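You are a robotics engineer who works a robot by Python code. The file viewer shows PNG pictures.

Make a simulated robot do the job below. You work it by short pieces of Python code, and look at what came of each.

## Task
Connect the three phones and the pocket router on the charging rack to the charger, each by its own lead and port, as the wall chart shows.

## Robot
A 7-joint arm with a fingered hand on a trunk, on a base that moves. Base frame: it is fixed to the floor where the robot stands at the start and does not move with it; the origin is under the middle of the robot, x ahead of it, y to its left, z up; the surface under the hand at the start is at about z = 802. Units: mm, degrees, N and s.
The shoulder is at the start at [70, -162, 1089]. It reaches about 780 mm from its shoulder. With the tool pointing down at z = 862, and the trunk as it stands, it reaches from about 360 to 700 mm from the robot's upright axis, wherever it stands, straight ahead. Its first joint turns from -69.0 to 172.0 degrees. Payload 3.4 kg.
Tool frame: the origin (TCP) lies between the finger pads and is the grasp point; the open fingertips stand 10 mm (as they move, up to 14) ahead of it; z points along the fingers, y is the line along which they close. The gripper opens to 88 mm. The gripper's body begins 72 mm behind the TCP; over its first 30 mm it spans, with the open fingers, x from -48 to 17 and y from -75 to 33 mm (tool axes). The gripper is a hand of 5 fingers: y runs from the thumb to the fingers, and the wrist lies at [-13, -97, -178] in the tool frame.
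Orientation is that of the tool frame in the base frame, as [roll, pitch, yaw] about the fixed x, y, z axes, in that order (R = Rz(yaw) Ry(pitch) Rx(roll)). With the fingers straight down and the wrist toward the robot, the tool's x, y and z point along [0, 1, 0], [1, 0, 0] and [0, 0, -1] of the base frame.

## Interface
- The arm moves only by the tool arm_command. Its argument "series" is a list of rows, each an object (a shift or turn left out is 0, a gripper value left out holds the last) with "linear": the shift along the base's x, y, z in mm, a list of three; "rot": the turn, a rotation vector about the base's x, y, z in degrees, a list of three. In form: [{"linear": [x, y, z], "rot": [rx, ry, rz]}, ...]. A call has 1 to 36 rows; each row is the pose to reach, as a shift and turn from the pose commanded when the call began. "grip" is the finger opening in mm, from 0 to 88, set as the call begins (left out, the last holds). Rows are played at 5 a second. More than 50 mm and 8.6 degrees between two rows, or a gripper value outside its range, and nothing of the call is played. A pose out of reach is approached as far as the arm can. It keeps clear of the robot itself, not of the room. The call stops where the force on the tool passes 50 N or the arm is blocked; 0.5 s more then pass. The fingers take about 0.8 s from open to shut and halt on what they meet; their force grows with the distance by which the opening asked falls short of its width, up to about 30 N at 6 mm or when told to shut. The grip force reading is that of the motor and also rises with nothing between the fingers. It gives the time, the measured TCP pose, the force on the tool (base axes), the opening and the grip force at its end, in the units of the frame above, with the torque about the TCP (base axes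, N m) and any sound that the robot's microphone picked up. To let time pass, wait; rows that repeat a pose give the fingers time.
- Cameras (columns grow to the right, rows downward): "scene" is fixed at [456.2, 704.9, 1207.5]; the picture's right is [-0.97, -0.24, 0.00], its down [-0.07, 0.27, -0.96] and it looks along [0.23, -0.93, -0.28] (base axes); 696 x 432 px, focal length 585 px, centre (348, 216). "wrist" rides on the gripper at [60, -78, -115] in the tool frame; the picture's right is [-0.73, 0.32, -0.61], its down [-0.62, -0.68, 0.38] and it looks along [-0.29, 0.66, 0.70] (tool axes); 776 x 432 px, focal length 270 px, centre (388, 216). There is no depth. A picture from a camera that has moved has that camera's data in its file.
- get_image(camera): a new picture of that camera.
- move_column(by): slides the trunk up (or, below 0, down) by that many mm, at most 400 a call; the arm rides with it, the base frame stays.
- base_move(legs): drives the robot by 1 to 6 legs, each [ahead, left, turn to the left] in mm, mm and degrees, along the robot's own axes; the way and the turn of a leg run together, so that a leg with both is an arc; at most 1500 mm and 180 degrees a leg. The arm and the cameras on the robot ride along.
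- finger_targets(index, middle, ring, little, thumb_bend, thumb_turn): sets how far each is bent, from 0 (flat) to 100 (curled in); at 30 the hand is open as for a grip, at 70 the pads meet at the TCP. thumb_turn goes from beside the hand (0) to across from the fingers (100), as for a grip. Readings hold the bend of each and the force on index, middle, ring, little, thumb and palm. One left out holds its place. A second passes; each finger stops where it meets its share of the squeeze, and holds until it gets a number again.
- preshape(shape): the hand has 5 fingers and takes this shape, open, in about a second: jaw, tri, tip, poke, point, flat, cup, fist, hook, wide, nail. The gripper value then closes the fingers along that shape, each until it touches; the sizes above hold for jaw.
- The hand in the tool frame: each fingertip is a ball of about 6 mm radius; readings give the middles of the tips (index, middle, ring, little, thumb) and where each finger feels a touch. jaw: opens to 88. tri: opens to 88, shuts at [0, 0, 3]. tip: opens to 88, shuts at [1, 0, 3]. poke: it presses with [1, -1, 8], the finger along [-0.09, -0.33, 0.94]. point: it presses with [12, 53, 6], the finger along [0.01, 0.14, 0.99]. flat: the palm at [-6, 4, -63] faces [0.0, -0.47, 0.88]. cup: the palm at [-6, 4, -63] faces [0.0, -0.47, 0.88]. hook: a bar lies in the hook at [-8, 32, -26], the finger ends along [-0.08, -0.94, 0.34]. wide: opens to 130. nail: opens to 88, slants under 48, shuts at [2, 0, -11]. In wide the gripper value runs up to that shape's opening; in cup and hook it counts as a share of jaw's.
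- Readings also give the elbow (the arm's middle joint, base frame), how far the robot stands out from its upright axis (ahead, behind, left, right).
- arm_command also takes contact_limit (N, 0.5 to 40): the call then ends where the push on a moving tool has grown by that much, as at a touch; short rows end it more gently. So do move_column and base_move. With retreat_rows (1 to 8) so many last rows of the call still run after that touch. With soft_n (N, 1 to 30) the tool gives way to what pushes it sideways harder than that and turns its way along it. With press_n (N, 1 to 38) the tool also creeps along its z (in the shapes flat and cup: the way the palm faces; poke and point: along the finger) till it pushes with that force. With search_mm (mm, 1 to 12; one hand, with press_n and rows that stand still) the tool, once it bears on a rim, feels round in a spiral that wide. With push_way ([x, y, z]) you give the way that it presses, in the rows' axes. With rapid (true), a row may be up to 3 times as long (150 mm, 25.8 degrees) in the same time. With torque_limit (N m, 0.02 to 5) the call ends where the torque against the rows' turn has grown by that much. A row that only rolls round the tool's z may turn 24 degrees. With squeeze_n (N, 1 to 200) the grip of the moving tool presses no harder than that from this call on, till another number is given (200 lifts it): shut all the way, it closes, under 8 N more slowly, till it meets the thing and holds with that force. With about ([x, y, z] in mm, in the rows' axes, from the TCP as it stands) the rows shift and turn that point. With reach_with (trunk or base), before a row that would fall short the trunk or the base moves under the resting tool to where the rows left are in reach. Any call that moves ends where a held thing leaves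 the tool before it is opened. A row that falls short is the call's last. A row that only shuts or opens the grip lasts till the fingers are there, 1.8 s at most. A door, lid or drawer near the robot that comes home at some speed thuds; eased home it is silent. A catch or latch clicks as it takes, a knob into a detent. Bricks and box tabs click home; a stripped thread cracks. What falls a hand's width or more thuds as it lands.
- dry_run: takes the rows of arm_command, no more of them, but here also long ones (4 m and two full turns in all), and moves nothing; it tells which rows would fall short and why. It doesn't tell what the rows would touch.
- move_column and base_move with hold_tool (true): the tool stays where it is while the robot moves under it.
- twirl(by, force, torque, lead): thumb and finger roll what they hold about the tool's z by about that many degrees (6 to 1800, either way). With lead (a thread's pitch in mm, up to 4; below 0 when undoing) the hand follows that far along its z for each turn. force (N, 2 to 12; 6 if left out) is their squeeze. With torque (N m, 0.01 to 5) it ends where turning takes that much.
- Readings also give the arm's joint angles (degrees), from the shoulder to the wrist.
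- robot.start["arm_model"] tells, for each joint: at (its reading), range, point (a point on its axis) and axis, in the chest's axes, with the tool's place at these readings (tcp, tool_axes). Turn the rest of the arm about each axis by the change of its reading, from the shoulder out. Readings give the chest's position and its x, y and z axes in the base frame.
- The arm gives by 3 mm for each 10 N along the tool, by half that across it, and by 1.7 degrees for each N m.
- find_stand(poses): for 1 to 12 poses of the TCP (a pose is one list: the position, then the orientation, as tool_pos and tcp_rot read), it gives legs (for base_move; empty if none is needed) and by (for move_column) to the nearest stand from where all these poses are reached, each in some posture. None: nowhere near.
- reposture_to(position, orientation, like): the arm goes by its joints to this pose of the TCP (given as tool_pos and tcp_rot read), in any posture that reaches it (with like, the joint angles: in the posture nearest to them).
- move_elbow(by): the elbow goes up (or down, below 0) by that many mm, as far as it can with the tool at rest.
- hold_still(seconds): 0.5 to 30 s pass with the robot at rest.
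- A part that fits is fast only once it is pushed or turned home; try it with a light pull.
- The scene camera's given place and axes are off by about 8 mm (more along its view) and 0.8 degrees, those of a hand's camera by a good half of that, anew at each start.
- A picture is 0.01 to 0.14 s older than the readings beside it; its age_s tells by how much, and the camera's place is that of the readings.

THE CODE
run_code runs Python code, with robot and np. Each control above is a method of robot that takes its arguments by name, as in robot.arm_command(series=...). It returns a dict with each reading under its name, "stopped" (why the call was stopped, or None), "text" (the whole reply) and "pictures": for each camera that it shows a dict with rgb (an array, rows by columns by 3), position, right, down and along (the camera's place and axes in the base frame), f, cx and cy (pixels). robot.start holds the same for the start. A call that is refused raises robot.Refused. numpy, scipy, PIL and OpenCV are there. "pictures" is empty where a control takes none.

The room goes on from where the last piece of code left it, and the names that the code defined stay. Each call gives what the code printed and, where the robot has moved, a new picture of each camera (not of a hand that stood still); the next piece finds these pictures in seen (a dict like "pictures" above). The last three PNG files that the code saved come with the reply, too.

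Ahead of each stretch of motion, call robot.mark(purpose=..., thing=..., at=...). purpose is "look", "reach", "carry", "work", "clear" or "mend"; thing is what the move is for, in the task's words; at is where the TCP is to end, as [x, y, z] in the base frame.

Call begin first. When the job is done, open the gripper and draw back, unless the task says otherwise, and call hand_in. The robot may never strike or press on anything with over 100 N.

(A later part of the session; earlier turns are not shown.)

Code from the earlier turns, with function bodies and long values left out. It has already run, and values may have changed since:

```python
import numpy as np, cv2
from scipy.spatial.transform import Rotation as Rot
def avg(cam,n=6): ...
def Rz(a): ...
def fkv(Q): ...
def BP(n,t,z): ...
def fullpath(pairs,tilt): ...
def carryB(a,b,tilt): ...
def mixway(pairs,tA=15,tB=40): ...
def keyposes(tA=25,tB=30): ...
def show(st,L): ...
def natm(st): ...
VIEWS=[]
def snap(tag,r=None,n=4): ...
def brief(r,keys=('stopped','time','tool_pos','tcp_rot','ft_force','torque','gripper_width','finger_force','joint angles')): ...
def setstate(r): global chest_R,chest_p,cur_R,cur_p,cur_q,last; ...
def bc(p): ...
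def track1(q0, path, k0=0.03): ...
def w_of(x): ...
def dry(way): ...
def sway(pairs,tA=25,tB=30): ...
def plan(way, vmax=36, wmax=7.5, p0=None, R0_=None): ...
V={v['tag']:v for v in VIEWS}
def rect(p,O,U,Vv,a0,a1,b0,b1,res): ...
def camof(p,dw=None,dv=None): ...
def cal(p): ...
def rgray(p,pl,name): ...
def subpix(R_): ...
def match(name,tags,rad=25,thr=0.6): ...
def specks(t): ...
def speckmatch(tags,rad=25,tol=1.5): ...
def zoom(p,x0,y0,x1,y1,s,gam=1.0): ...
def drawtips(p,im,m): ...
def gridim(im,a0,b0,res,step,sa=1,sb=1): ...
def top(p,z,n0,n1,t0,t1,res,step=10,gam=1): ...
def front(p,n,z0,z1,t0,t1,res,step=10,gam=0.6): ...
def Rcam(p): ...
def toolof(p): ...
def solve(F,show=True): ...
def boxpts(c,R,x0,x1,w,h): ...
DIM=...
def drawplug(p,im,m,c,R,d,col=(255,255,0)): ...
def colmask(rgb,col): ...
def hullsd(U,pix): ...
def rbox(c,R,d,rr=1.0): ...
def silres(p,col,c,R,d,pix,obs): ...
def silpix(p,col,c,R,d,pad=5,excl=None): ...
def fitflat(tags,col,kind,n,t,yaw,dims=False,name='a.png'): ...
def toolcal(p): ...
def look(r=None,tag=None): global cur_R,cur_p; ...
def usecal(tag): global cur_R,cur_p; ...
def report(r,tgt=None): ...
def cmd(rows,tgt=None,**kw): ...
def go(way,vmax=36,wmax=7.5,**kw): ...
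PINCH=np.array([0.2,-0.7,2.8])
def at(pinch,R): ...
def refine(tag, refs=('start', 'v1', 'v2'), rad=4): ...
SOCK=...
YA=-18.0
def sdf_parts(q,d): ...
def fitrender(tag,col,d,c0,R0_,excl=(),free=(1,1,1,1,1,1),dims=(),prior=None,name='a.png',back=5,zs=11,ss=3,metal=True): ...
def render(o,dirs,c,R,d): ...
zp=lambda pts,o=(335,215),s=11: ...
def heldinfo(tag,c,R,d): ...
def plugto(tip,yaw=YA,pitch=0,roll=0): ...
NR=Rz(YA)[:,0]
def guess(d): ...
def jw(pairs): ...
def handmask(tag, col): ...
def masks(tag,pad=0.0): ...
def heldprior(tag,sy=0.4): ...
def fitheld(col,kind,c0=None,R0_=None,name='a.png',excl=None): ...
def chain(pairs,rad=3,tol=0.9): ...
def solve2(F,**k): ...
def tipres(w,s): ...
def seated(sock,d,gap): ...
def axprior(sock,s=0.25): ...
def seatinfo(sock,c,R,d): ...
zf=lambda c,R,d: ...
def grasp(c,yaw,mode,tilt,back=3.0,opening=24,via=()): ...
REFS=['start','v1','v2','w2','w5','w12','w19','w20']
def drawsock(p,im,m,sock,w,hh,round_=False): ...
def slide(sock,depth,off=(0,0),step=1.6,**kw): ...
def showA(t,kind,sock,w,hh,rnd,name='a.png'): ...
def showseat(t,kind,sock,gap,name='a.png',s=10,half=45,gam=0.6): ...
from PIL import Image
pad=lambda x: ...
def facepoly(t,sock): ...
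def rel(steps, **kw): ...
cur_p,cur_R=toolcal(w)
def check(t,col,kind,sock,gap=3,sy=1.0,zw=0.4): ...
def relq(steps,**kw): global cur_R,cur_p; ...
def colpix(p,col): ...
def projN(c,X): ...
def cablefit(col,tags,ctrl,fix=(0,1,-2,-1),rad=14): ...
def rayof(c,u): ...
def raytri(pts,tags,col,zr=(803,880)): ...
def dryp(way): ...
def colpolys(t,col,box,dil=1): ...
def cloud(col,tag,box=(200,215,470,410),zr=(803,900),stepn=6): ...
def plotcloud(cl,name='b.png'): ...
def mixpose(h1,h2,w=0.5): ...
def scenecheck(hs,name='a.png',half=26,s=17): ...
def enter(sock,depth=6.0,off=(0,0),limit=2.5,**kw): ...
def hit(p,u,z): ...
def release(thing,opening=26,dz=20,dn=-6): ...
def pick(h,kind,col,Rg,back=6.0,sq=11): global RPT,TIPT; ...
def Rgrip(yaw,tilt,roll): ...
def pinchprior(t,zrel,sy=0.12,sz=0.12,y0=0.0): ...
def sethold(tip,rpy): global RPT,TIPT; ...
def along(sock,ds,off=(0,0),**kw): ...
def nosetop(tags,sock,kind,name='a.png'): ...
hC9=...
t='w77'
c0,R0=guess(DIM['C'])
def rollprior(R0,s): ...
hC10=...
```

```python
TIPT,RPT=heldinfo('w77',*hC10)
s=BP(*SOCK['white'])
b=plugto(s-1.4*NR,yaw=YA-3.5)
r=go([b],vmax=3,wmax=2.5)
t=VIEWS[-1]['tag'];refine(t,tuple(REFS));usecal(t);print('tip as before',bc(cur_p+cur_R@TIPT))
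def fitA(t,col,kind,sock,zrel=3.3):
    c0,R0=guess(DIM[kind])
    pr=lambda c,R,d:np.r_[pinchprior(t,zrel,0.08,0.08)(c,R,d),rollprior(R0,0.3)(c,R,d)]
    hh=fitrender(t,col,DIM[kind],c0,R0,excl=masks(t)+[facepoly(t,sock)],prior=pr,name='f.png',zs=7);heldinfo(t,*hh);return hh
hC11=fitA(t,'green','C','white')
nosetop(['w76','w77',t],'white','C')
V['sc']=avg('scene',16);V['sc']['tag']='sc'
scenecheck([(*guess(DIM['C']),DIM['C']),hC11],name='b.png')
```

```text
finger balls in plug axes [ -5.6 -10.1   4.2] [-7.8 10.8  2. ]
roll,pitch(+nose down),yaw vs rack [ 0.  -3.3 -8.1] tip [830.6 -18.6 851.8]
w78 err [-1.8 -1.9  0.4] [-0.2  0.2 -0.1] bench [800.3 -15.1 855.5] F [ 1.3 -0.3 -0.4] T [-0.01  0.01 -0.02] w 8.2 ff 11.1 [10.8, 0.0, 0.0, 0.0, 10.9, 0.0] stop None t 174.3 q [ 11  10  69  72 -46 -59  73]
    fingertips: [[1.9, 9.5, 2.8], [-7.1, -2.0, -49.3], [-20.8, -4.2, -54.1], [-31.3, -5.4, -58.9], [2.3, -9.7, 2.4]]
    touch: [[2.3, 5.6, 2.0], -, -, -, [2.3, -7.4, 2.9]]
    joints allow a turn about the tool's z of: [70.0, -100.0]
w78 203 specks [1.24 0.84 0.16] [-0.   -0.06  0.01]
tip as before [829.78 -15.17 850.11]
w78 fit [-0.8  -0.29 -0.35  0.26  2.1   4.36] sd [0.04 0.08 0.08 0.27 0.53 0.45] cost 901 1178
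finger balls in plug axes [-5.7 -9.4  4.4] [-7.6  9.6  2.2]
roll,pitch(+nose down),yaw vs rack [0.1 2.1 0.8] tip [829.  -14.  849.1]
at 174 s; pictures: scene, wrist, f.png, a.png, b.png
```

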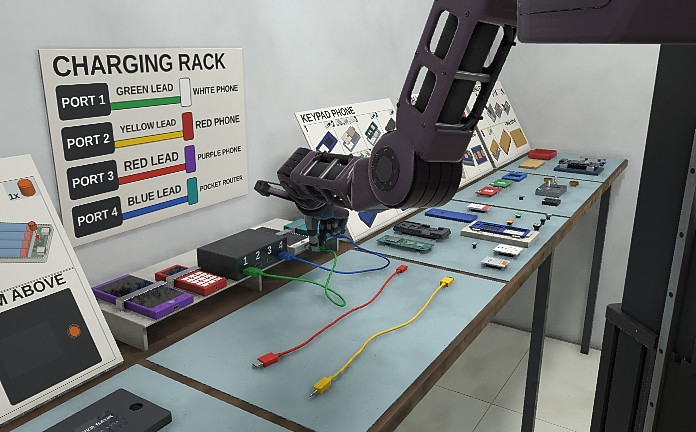

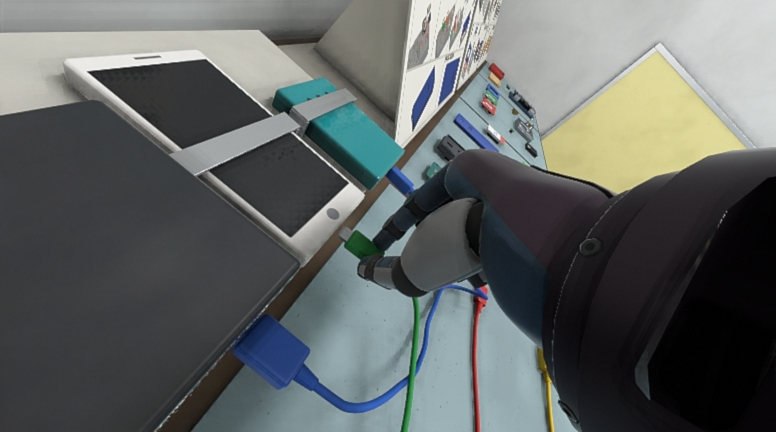

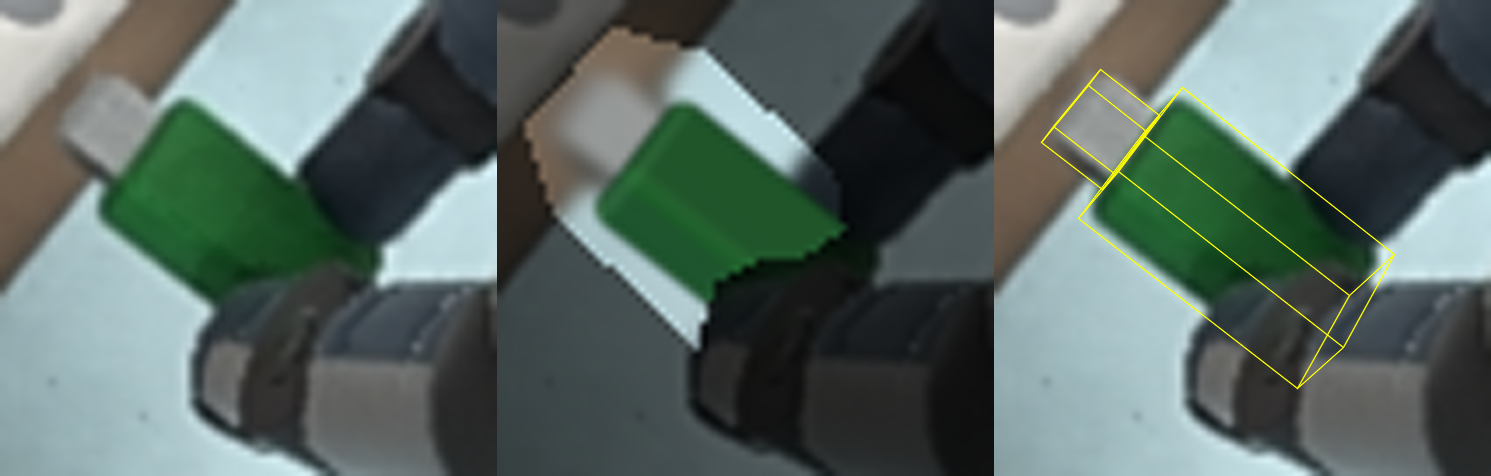

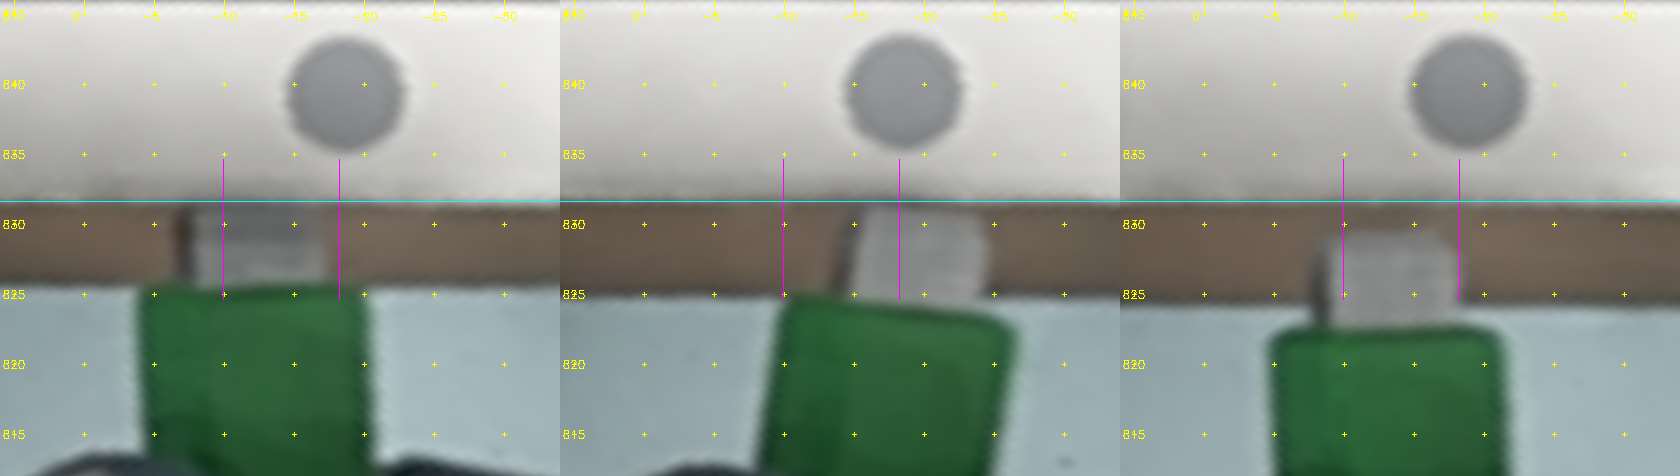

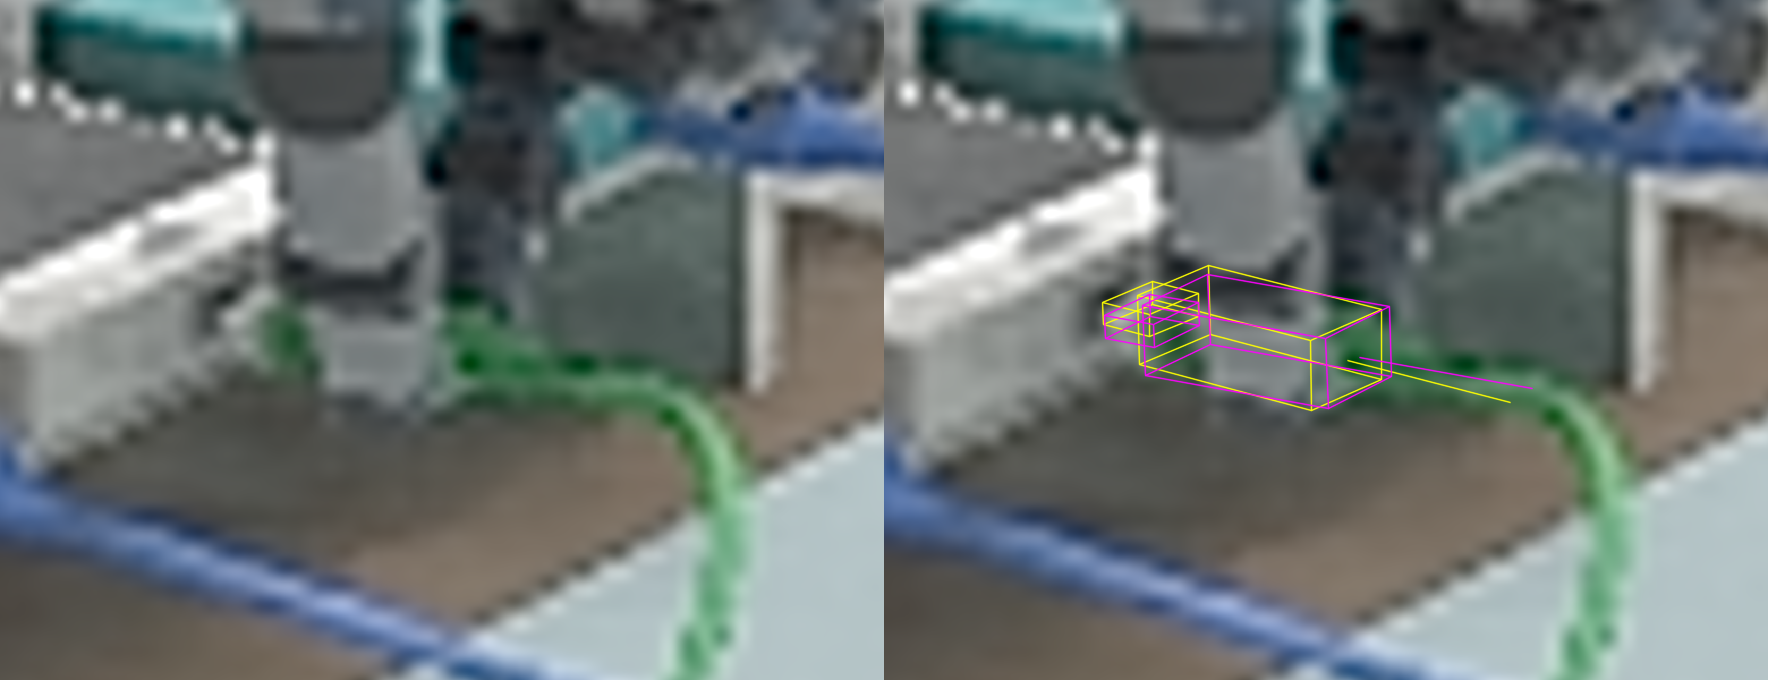

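```python
TIPT,RPT=heldinfo('w78',*hC11)
t=rel([(1.4,-0.2,0.4),(2.8,-0.4,0.5),(4.2,-0.4,0.5),(5.6,-0.4,0.5),(7.0,-0.4,0.5),(8.4,-0.4,0.5)],contact_limit=3.5)
hC12=fitA(t,'green','C','white');seatinfo('white',*hC12)
nosetop(['w76','w78',t],'white','C')
V['sc']=avg('scene',16);V['sc']['tag']='sc'
scenecheck([(*guess(DIM['C']),DIM['C']),hC12],name='b.png')
```

```text
finger balls in plug axes [-5.7 -9.4  4.4] [-7.6  9.6  2.2]
roll,pitch(+nose down),yaw vs rack [0.1 2.1 0.8] tip [829.  -14.  849.1]
w79 bench [806.8 -17.2 855.2] F [-2.  -0.5  0.3] T [-0.02 -0.02 -0.04] w 8.3 ff 10.8 [10.8, 0.0, 0.0, 0.0, 10.7, 0.0] stop stopped in row 6: the force on the tool changed by as much as was asked; the commanded pose now lies on the row's line, as far along as the tool got t 176.3 q [ 12  11  69  70 -47 -59  74]
    fingertips: [[1.9, 9.5, 2.8], [-7.1, -2.0, -49.3], [-20.8, -4.2, -54.1], [-31.3, -5.4, -58.9], [-0.2, -10.3, 2.2]]
    touch: [[1.9, 5.8, 3.0], -, -, -, [0.1, -5.7, 1.4]]
    joints allow a turn about the tool's z of: [60.0, -100.0]
    stopped in row 6: the force on the tool changed by as much as was asked; the commanded pose now lies on the row's line, as far along as the tool got
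w79 214 specks [-0.07  1.1   0.66] [0.02 0.02 0.07]
tip (if held as before) [834.2 -15.9 849.3]
w79 fit [-1.7   0.59 -0.03 -0.21  0.83  6.9 ] sd [0.05 0.07 0.08 0.27 0.51 0.42] cost 876 1089
finger balls in plug axes [-5.3 -9.5  4.3] [-7.3 10.2  1.9]
roll,pitch(+nose down),yaw vs rack [0.2 3.  7.6] tip [832.3 -13.1 849.1]
white gap 5.75 front [825.8 -14.  849.4] roll,pitch,yaw [0.2 3.  7.6]
at 176 s; pictures: scene, wrist, f.png, a.png, b.png
```

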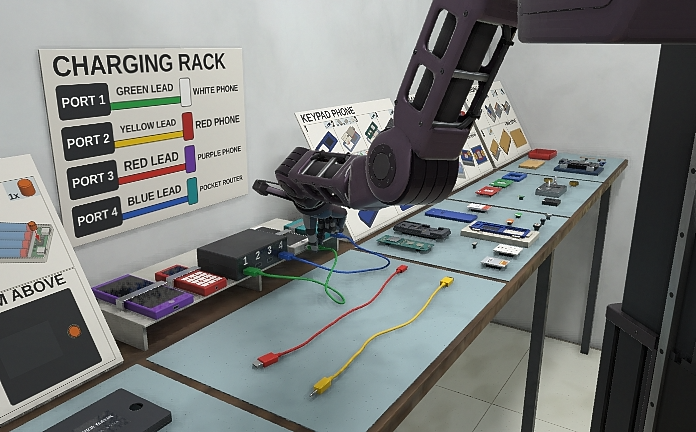

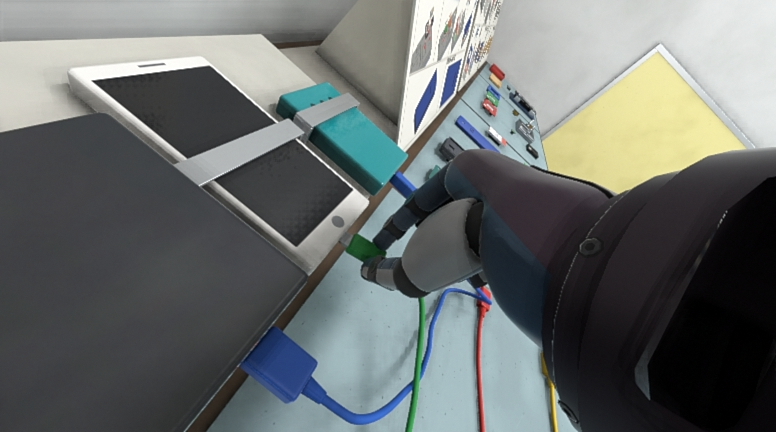

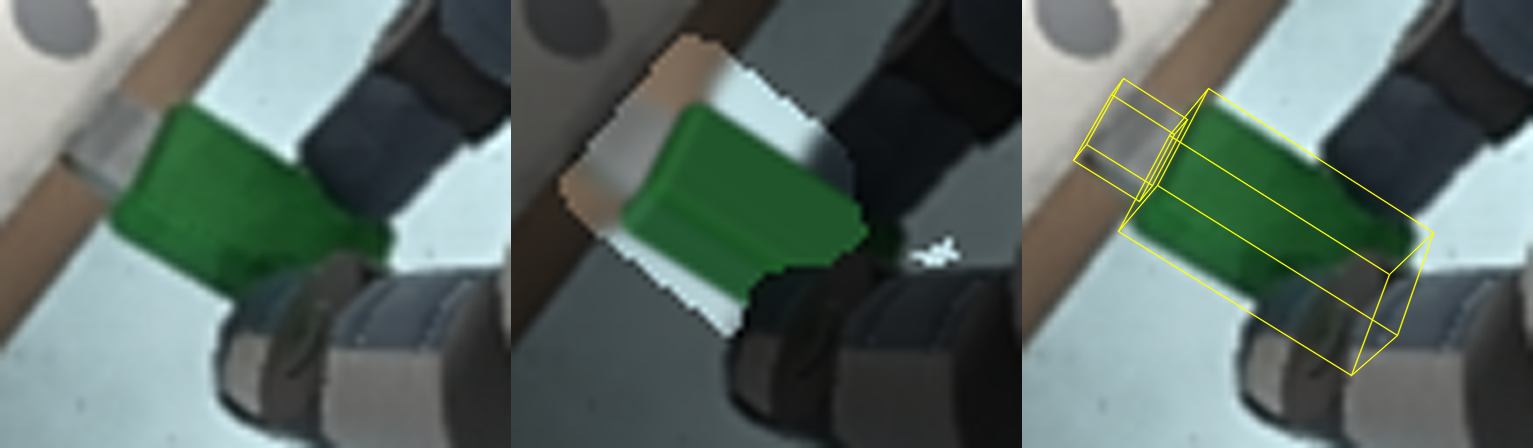

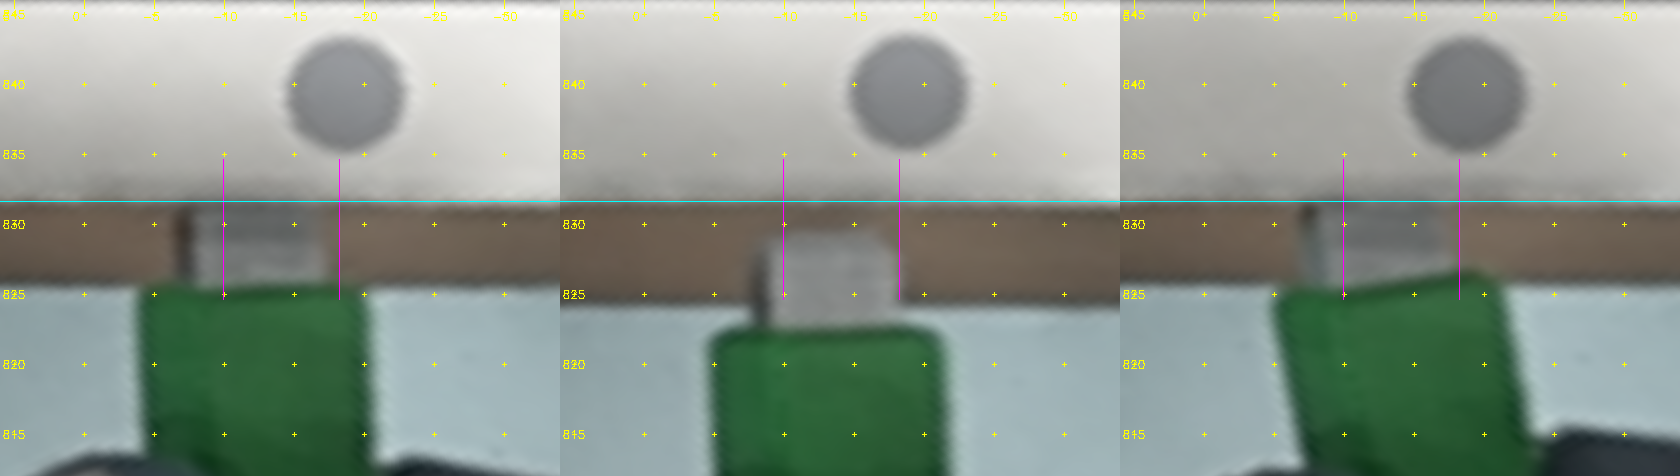

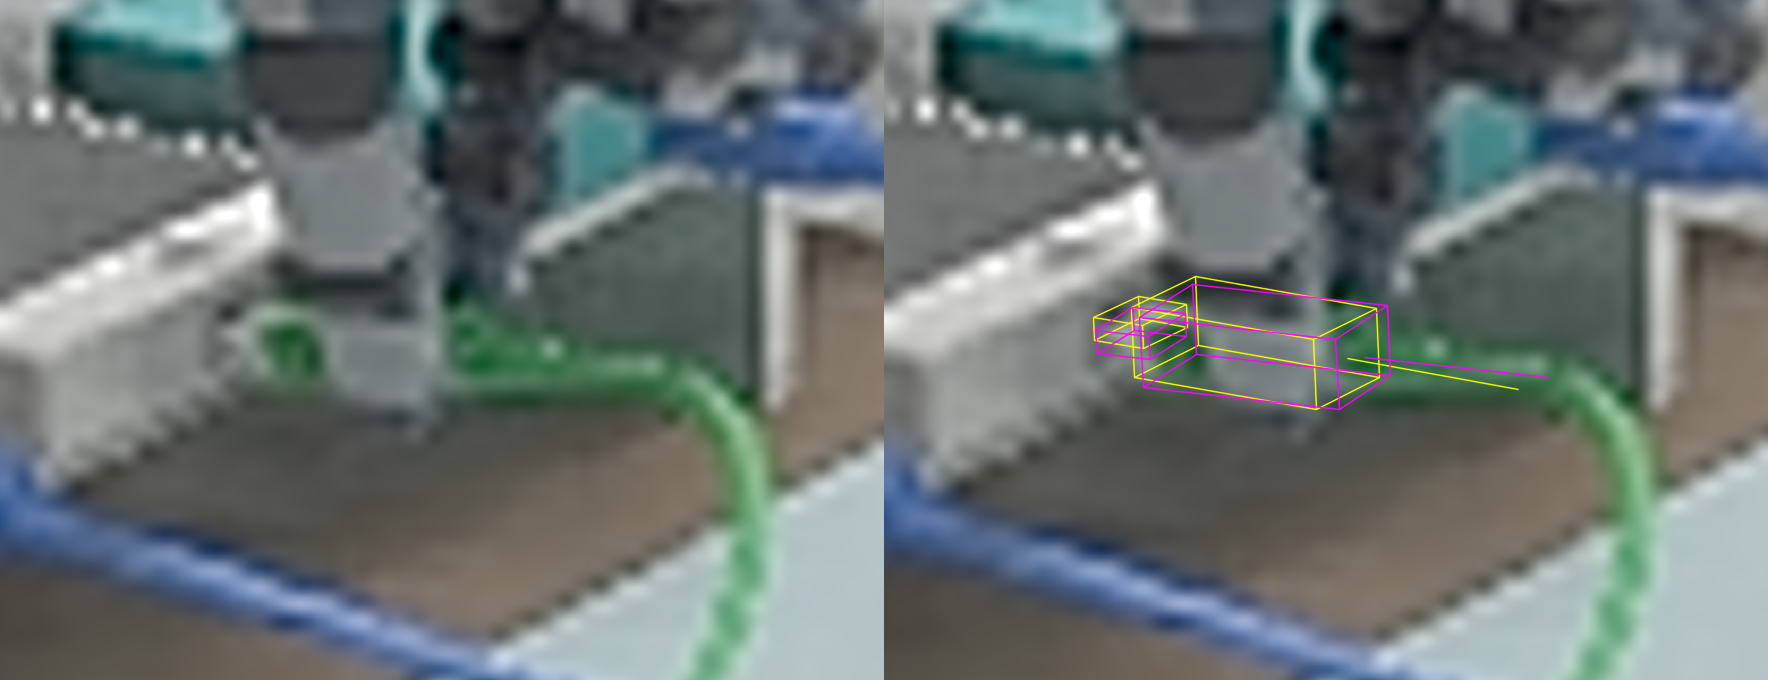

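```python
ta,ra=relq([(0.8,1.8,-0.6),(2.5,3.3,-1.2),(6,4.3,-1.4),(10,5.0,-1.5),(14,5.5,-1.5),(17,5.6,-1.5),(17,5.6,-1.5)],squeeze_n=22,contact_limit=17)
refine(ta,tuple(REFS));usecal(ta);print(bc(cur_p+cur_R@PINCH),'tip as before',bc(cur_p+cur_R@TIPT))
nosetop(['w79',ta],'white','C',name='b.png')
showseat(ta,'C','white',0.0,name='a.png')
```

```text
w80 bench [816.7 -13.5 854.9] F [-13.   -3.    2.2] T [ 0.02  0.03 -0.11] w 5.8 ff 21.7 [21.3, 0.1, 0.0, 0.0, 18.3, 0.1] stop None t 177.9 q [ 14  13  68  66 -49 -59  76]
    fingertips: [[0.8, 10.0, 2.9], [-7.1, -2.0, -49.3], [-20.8, -4.2, -54.1], [-31.3, -5.4, -58.9], [-2.2, -7.1, 1.4]]
    touch: [[1.5, 8.8, 3.5], -, -, -, [-2.8, -4.1, 1.0]]
    joints allow a turn about the tool's z of: [50.0, -100.0]
w80 205 specks [0.8  1.47 0.83] [ 0.02 -0.05  0.08]
[818.2  -11.61 852.78] tip as before [845.03 -11.94 848.94]
at 178 s; pictures: scene, wrist, b.png, a.png
```

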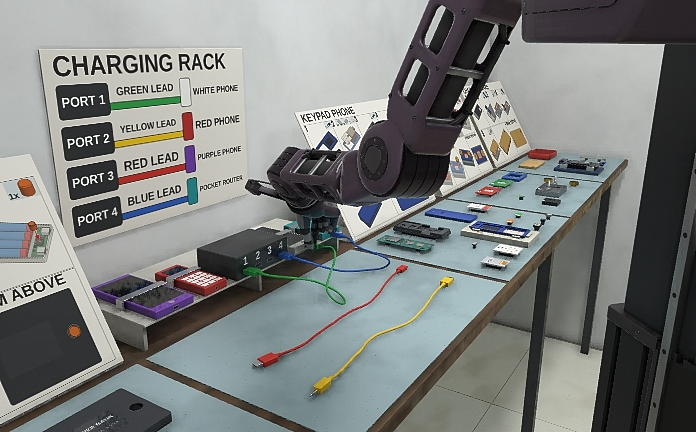

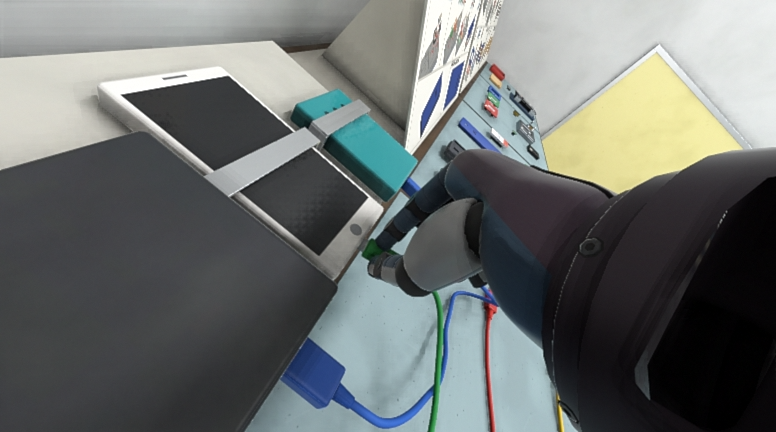

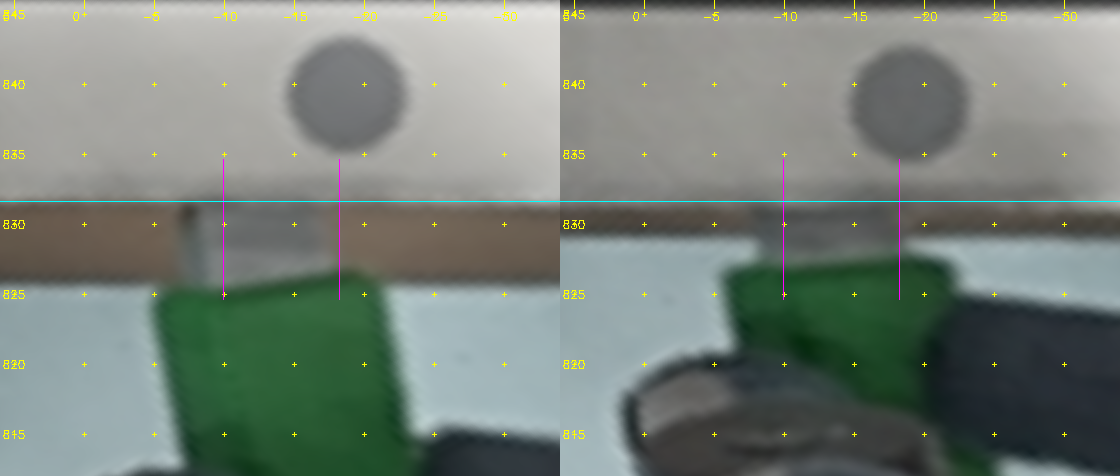

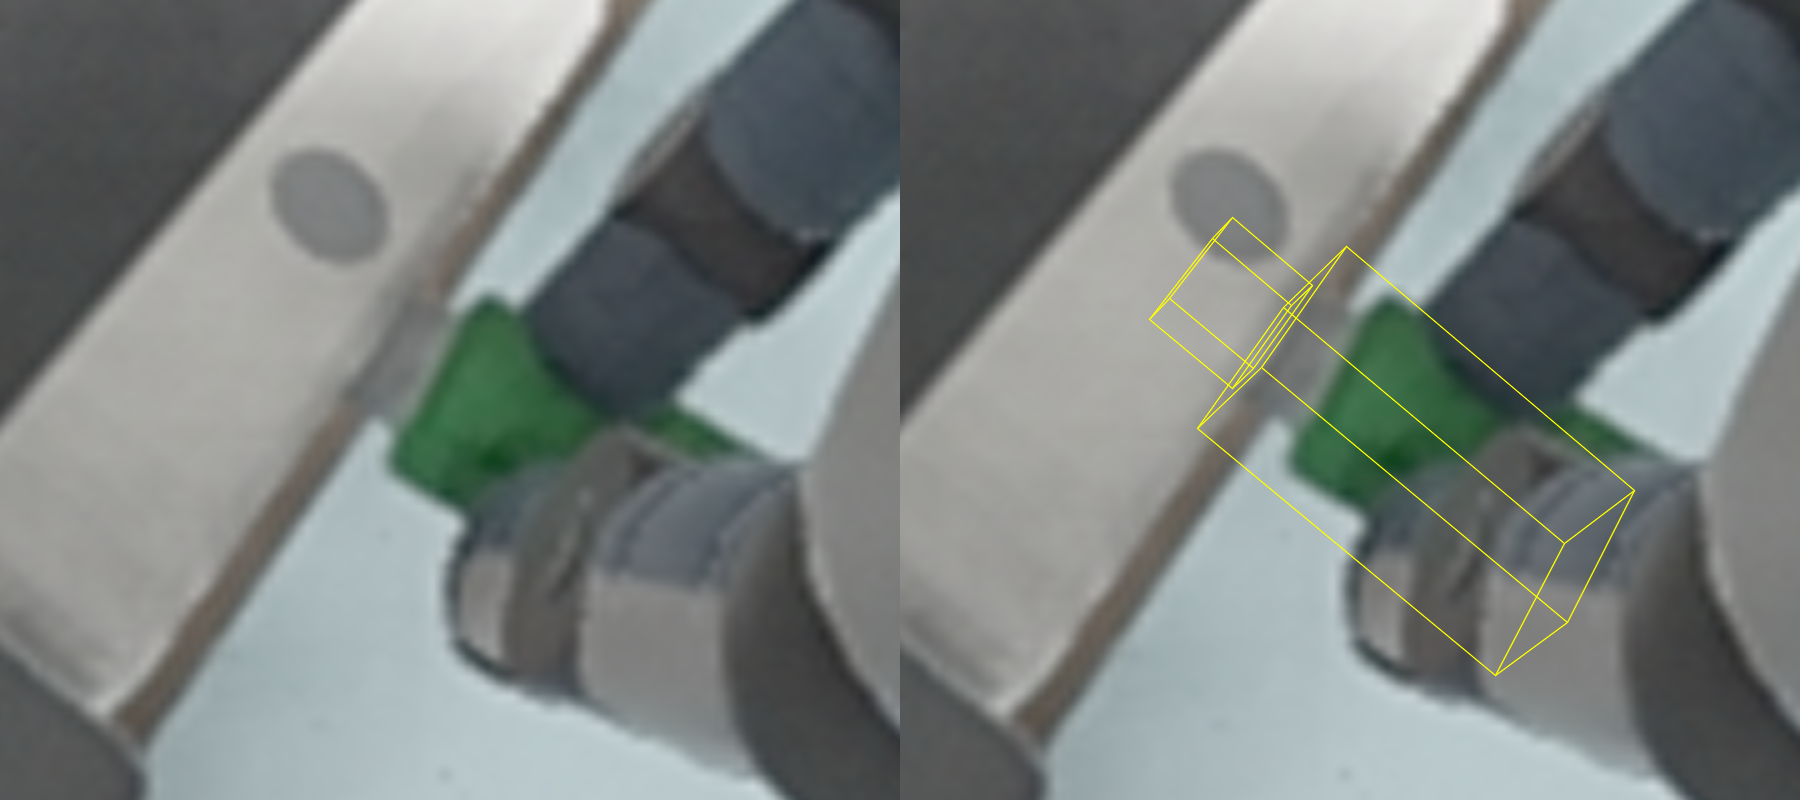

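```python
def fromseen(cam):
    w=dict(seen[cam]);w['rgb']=np.asarray(w['rgb']).astype(float)
    for k in('position','right','down','along'):w[k]=np.array(w[k],float)
    return w
V['sc']=fromseen('scene');V['sc']['tag']='sc'
t='w80';c0,R0,_=seated('white',DIM['C'],4.3)
res=[]
for zrel,sz in((3.3,0.15),(3.3,1.5)):
    pr=lambda c,R,d:np.r_[axprior('white',0.3)(c,R,d),pinchprior(t,zrel,0.4,sz)(c,R,d),rollprior(R0,1.5)(c,R,d)]
    hh=fitrender(t,'green',DIM['C'],c0,R0@Rot.from_euler('yz',[4,4],degrees=True).as_matrix(),excl=masks(t)+[facepoly(t,'white')],prior=pr,name='f.png',zs=7);heldinfo(t,*hh);seatinfo('white',*hh);res.append(hh)
scenecheck([seated('white',DIM['C'],4.3)]+res,name='b.png')
w=fromseen('wrist')
Image.fromarray(np.hstack([zoom(V[t],340,225,420,295,11,0.6)[0],zoom(w,340,225,420,295,11,0.6)[0]]).astype(np.uint8)).save('a.png')
```

```text
w80 fit [ 0.23 -1.63  1.31 -0.55  4.25  0.4 ] sd [0.05 0.12 0.13 0.75 0.61 0.52] cost 506 503
finger balls in plug axes [ 3.3 -6.8  3.7] [-0.5 10.2  2.2]
roll,pitch(+nose down),yaw vs rack [-0.5  8.3  4.4] tip [834.  -14.3 848.3]
white gap 4.03 front [827.6 -14.8 849.2] roll,pitch,yaw [-0.5  8.3  4.4]
w80 fit [  0.75  -1.04  -0.39 -10.83  -5.54   0.64] sd [0.07 0.19 0.25 0.64 1.03 0.52] cost 705 503
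finger balls in plug axes [ 3.4 -8.2  3.4] [-0.4  8.7  5.6]
roll,pitch(+nose down),yaw vs rack [-10.8  -1.4   5.2] tip [834.5 -13.4 849.6]
white gap 3.56 front [828.  -14.  849.5] roll,pitch,yaw [-10.8  -1.4   5.2]
at 178 s; pictures: f.png, b.png, a.png
```

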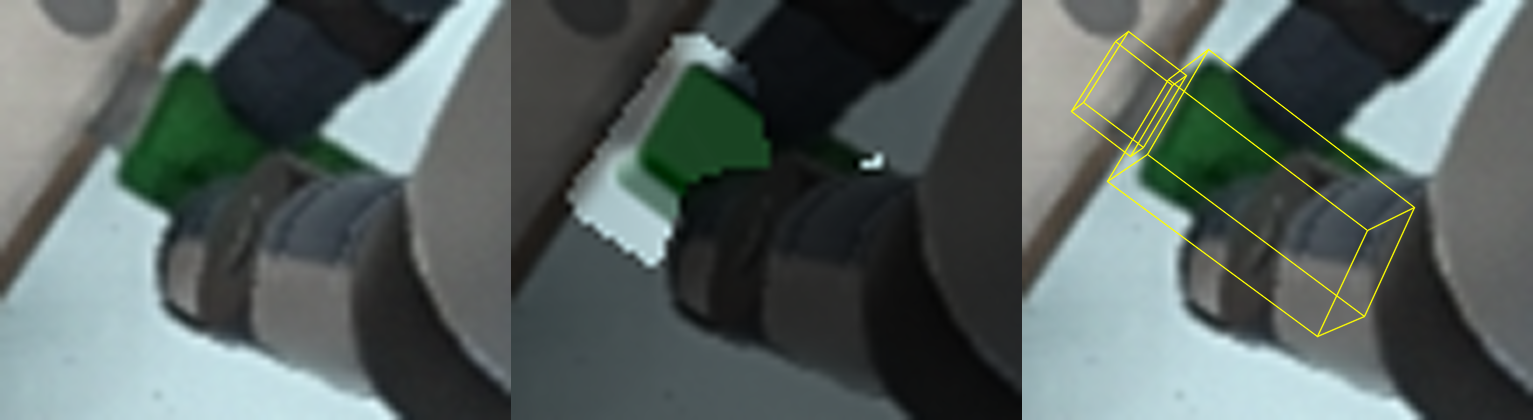

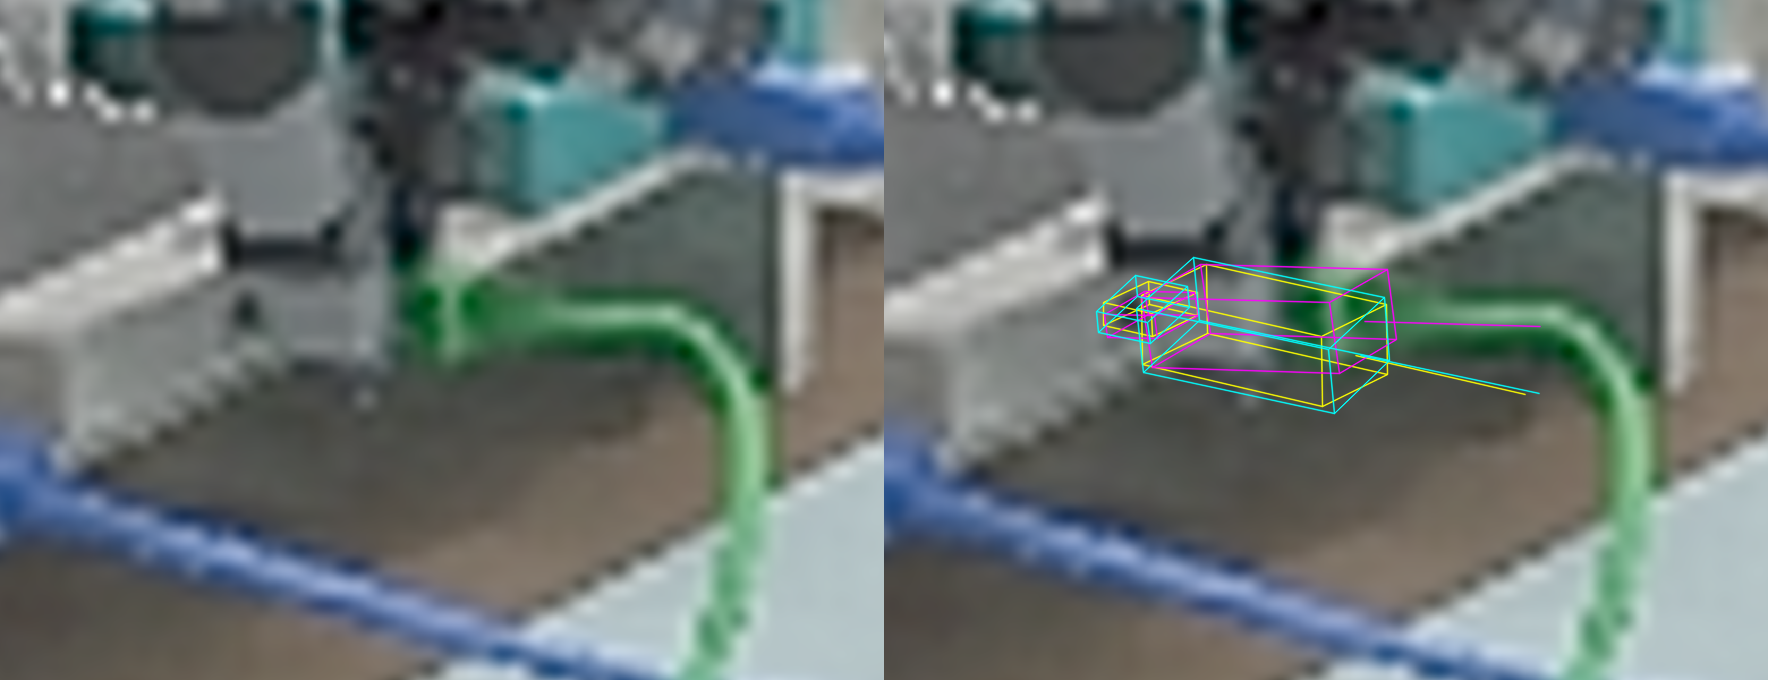

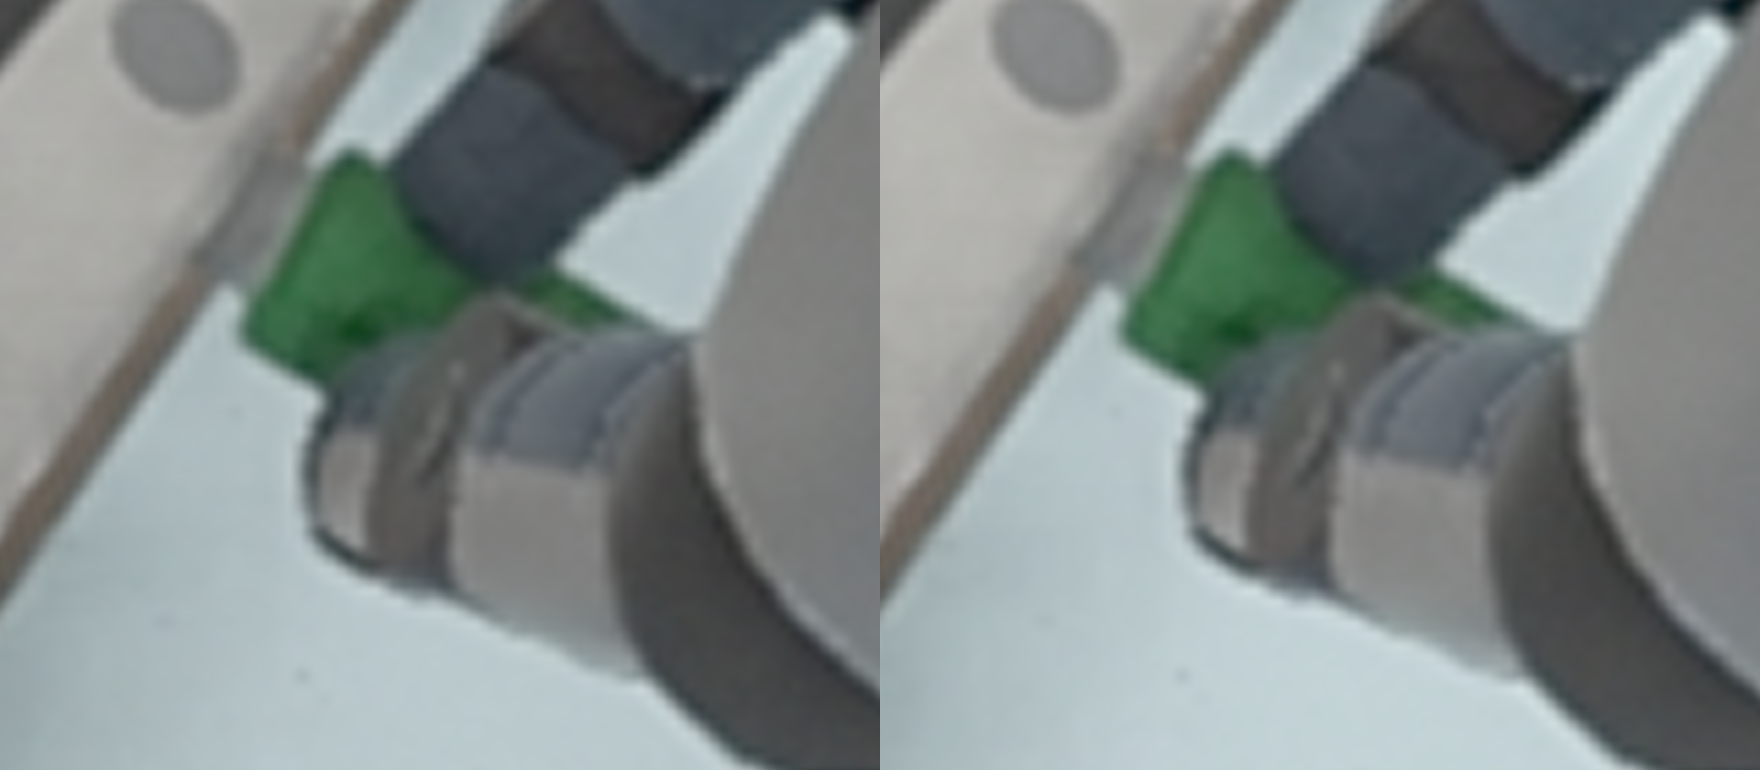

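```python
ta,ra=relq([(0,0.7,-1.4),(0.3,1.3,-2.7),(1.5,1.5,-3.2),(3.5,1.6,-3.4),(5.2,1.6,-3.4)],grip=0,squeeze_n=30,contact_limit=9)
refine(ta,tuple(REFS));usecal(ta);print(bc(cur_p+cur_R@PINCH))
nosetop(['w80',ta],'white','C',name='b.png')
showseat(ta,'C','white',0.0,name='a.png')
```

```text
w81 bench [821.2  -9.7 851.7] F [-14.1  -2.9   3.7] T [-0.05  0.02 -0.11] w 6.7 ff 29.4 [26.2, 0.0, 0.0, 0.0, 23.8, 0.0] stop None t 179.2 q [ 14  14  68  63 -50 -58  78]
    fingertips: [[1.0, 10.6, 3.3], [-7.1, -2.0, -49.3], [-20.8, -4.2, -54.1], [-31.3, -5.4, -58.9], [1.8, -3.1, -0.7]]
    touch: [[0.1, 10.5, 3.1], -, -, -, [2.5, -0.5, -0.1]]
    joints allow a turn about the tool's z of: [50.0, -90.0]
    heard: snap
w81 170 specks [1.05 0.65 0.15] [0.01 0.   0.01]
[822.78  -8.62 849.03]
at 179 s; pictures: scene, wrist, b.png, a.png
```

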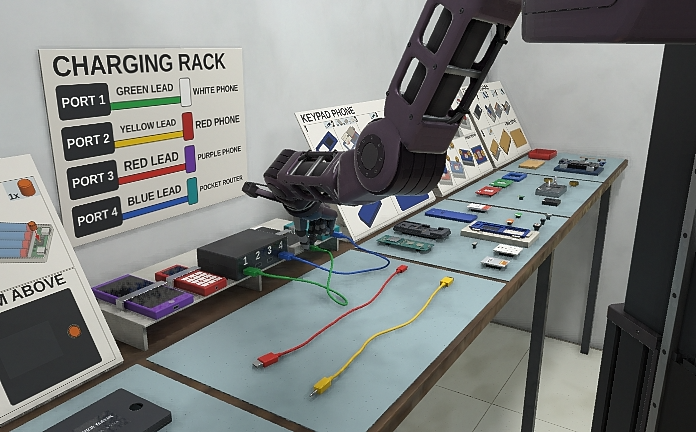

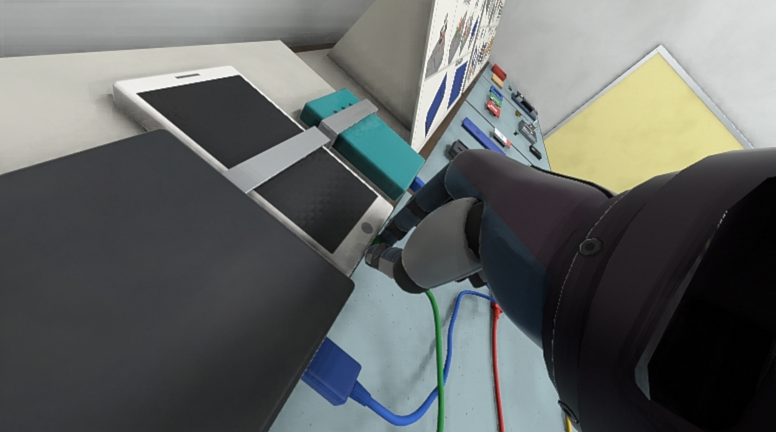

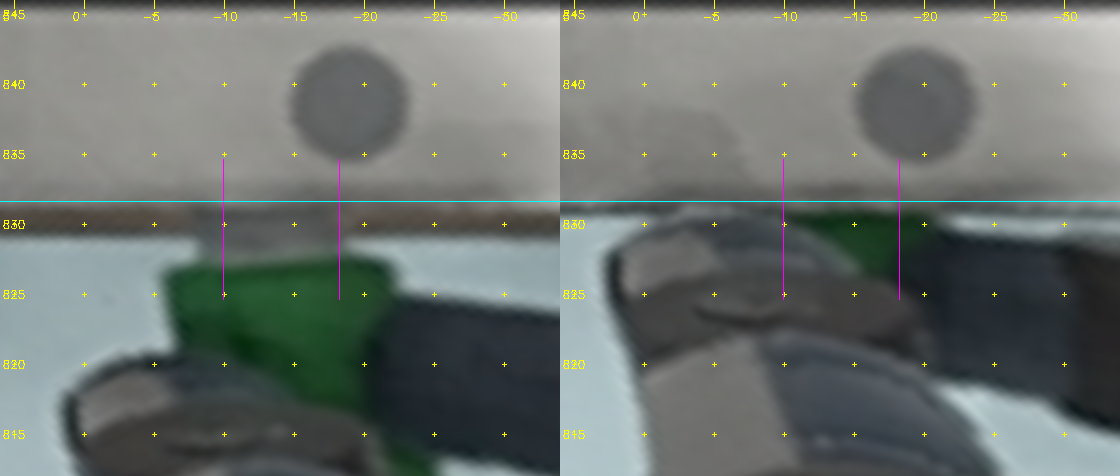

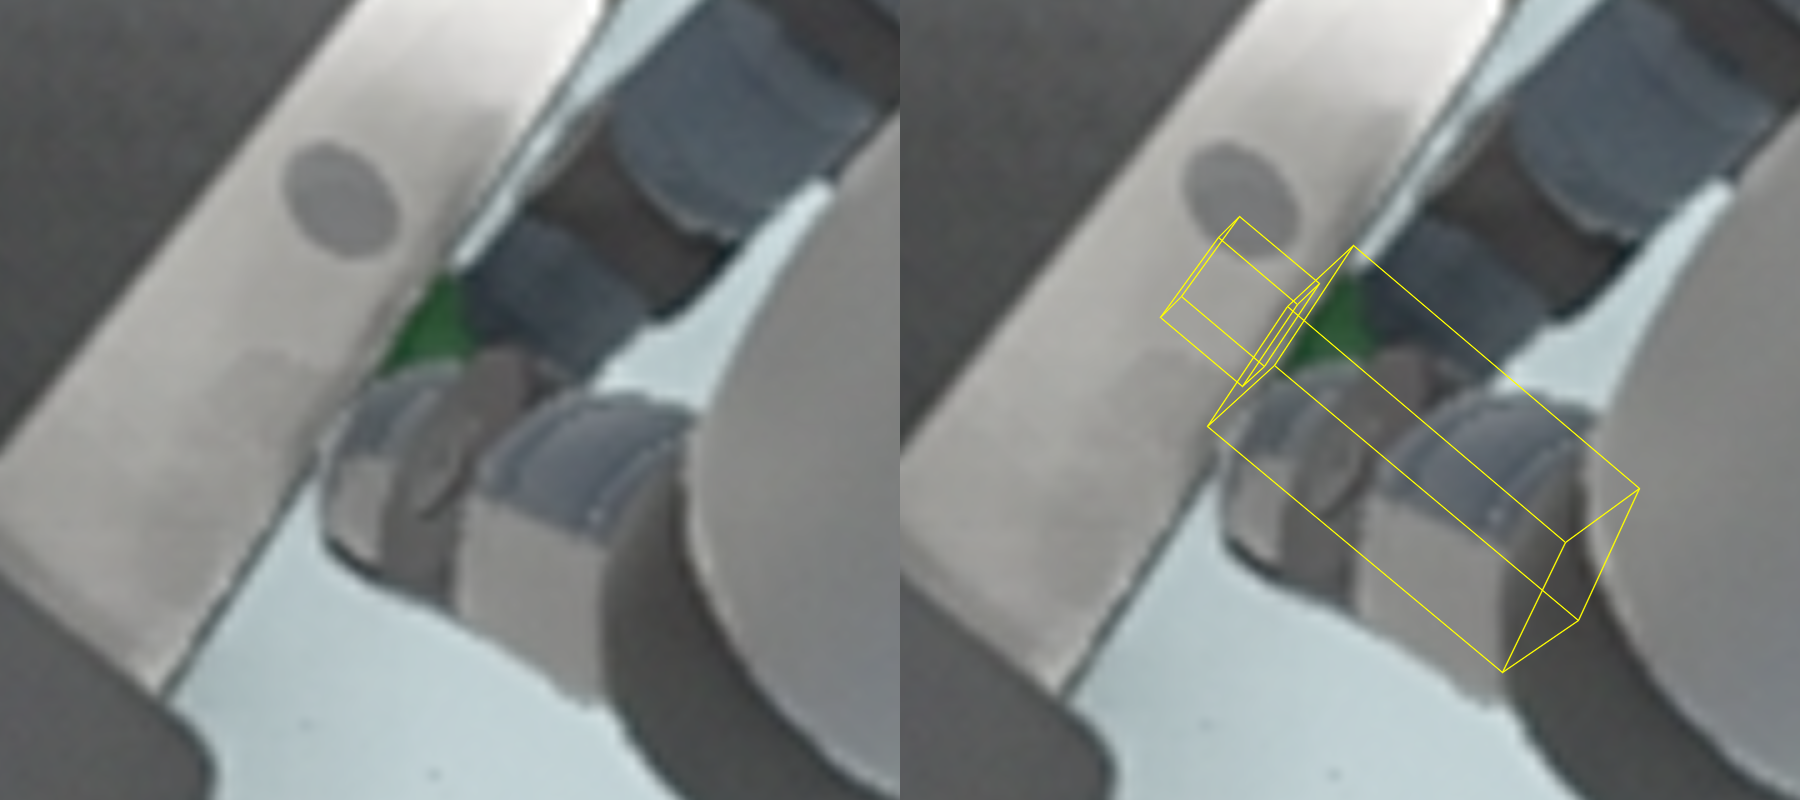

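```python
ta,ra=relq([(-3,-0.8,0.5),(-7,-2,1.2),(-11,-3.2,1.8),(-13,-3.6,2.0)],squeeze_n=16)
refine(ta,tuple(REFS));usecal(ta);print(bc(cur_p+cur_R@PINCH))
showseat(ta,'C','white',0.0,name='a.png')
V['sc']=avg('scene',12);V['sc']['tag']='sc'
Image.fromarray(zoom(V['sc'],200,215,470,410,6,0.9)[0].astype(np.uint8)).save('b.png')
```

```text
w82 bench [817.9  -9.7 852.2] F [ 3.8 -1.8  0.4] T [ 0.   -0.01 -0.01] w 6.8 ff 16.2 [14.6, 0.0, 0.1, 0.0, 13.1, 0.1] stop None t 180.4 q [ 13  12  68  67 -48 -58  76]
    fingertips: [[0.9, 6.8, 3.5], [-7.1, -2.0, -49.3], [-20.8, -4.2, -54.1], [-31.3, -5.4, -58.9], [4.6, -5.9, 1.2]]
    touch: [[1.5, 7.9, 3.5], -, -, -, [4.6, -4.5, 2.5]]
    joints allow a turn about the tool's z of: [60.0, -100.0]
w82 178 specks [ 0.29 -0.66  0.77] [-0.07 -0.01  0.06]
[818.86 -10.17 850.27]
at 180 s; pictures: scene, wrist, a.png, b.png
```

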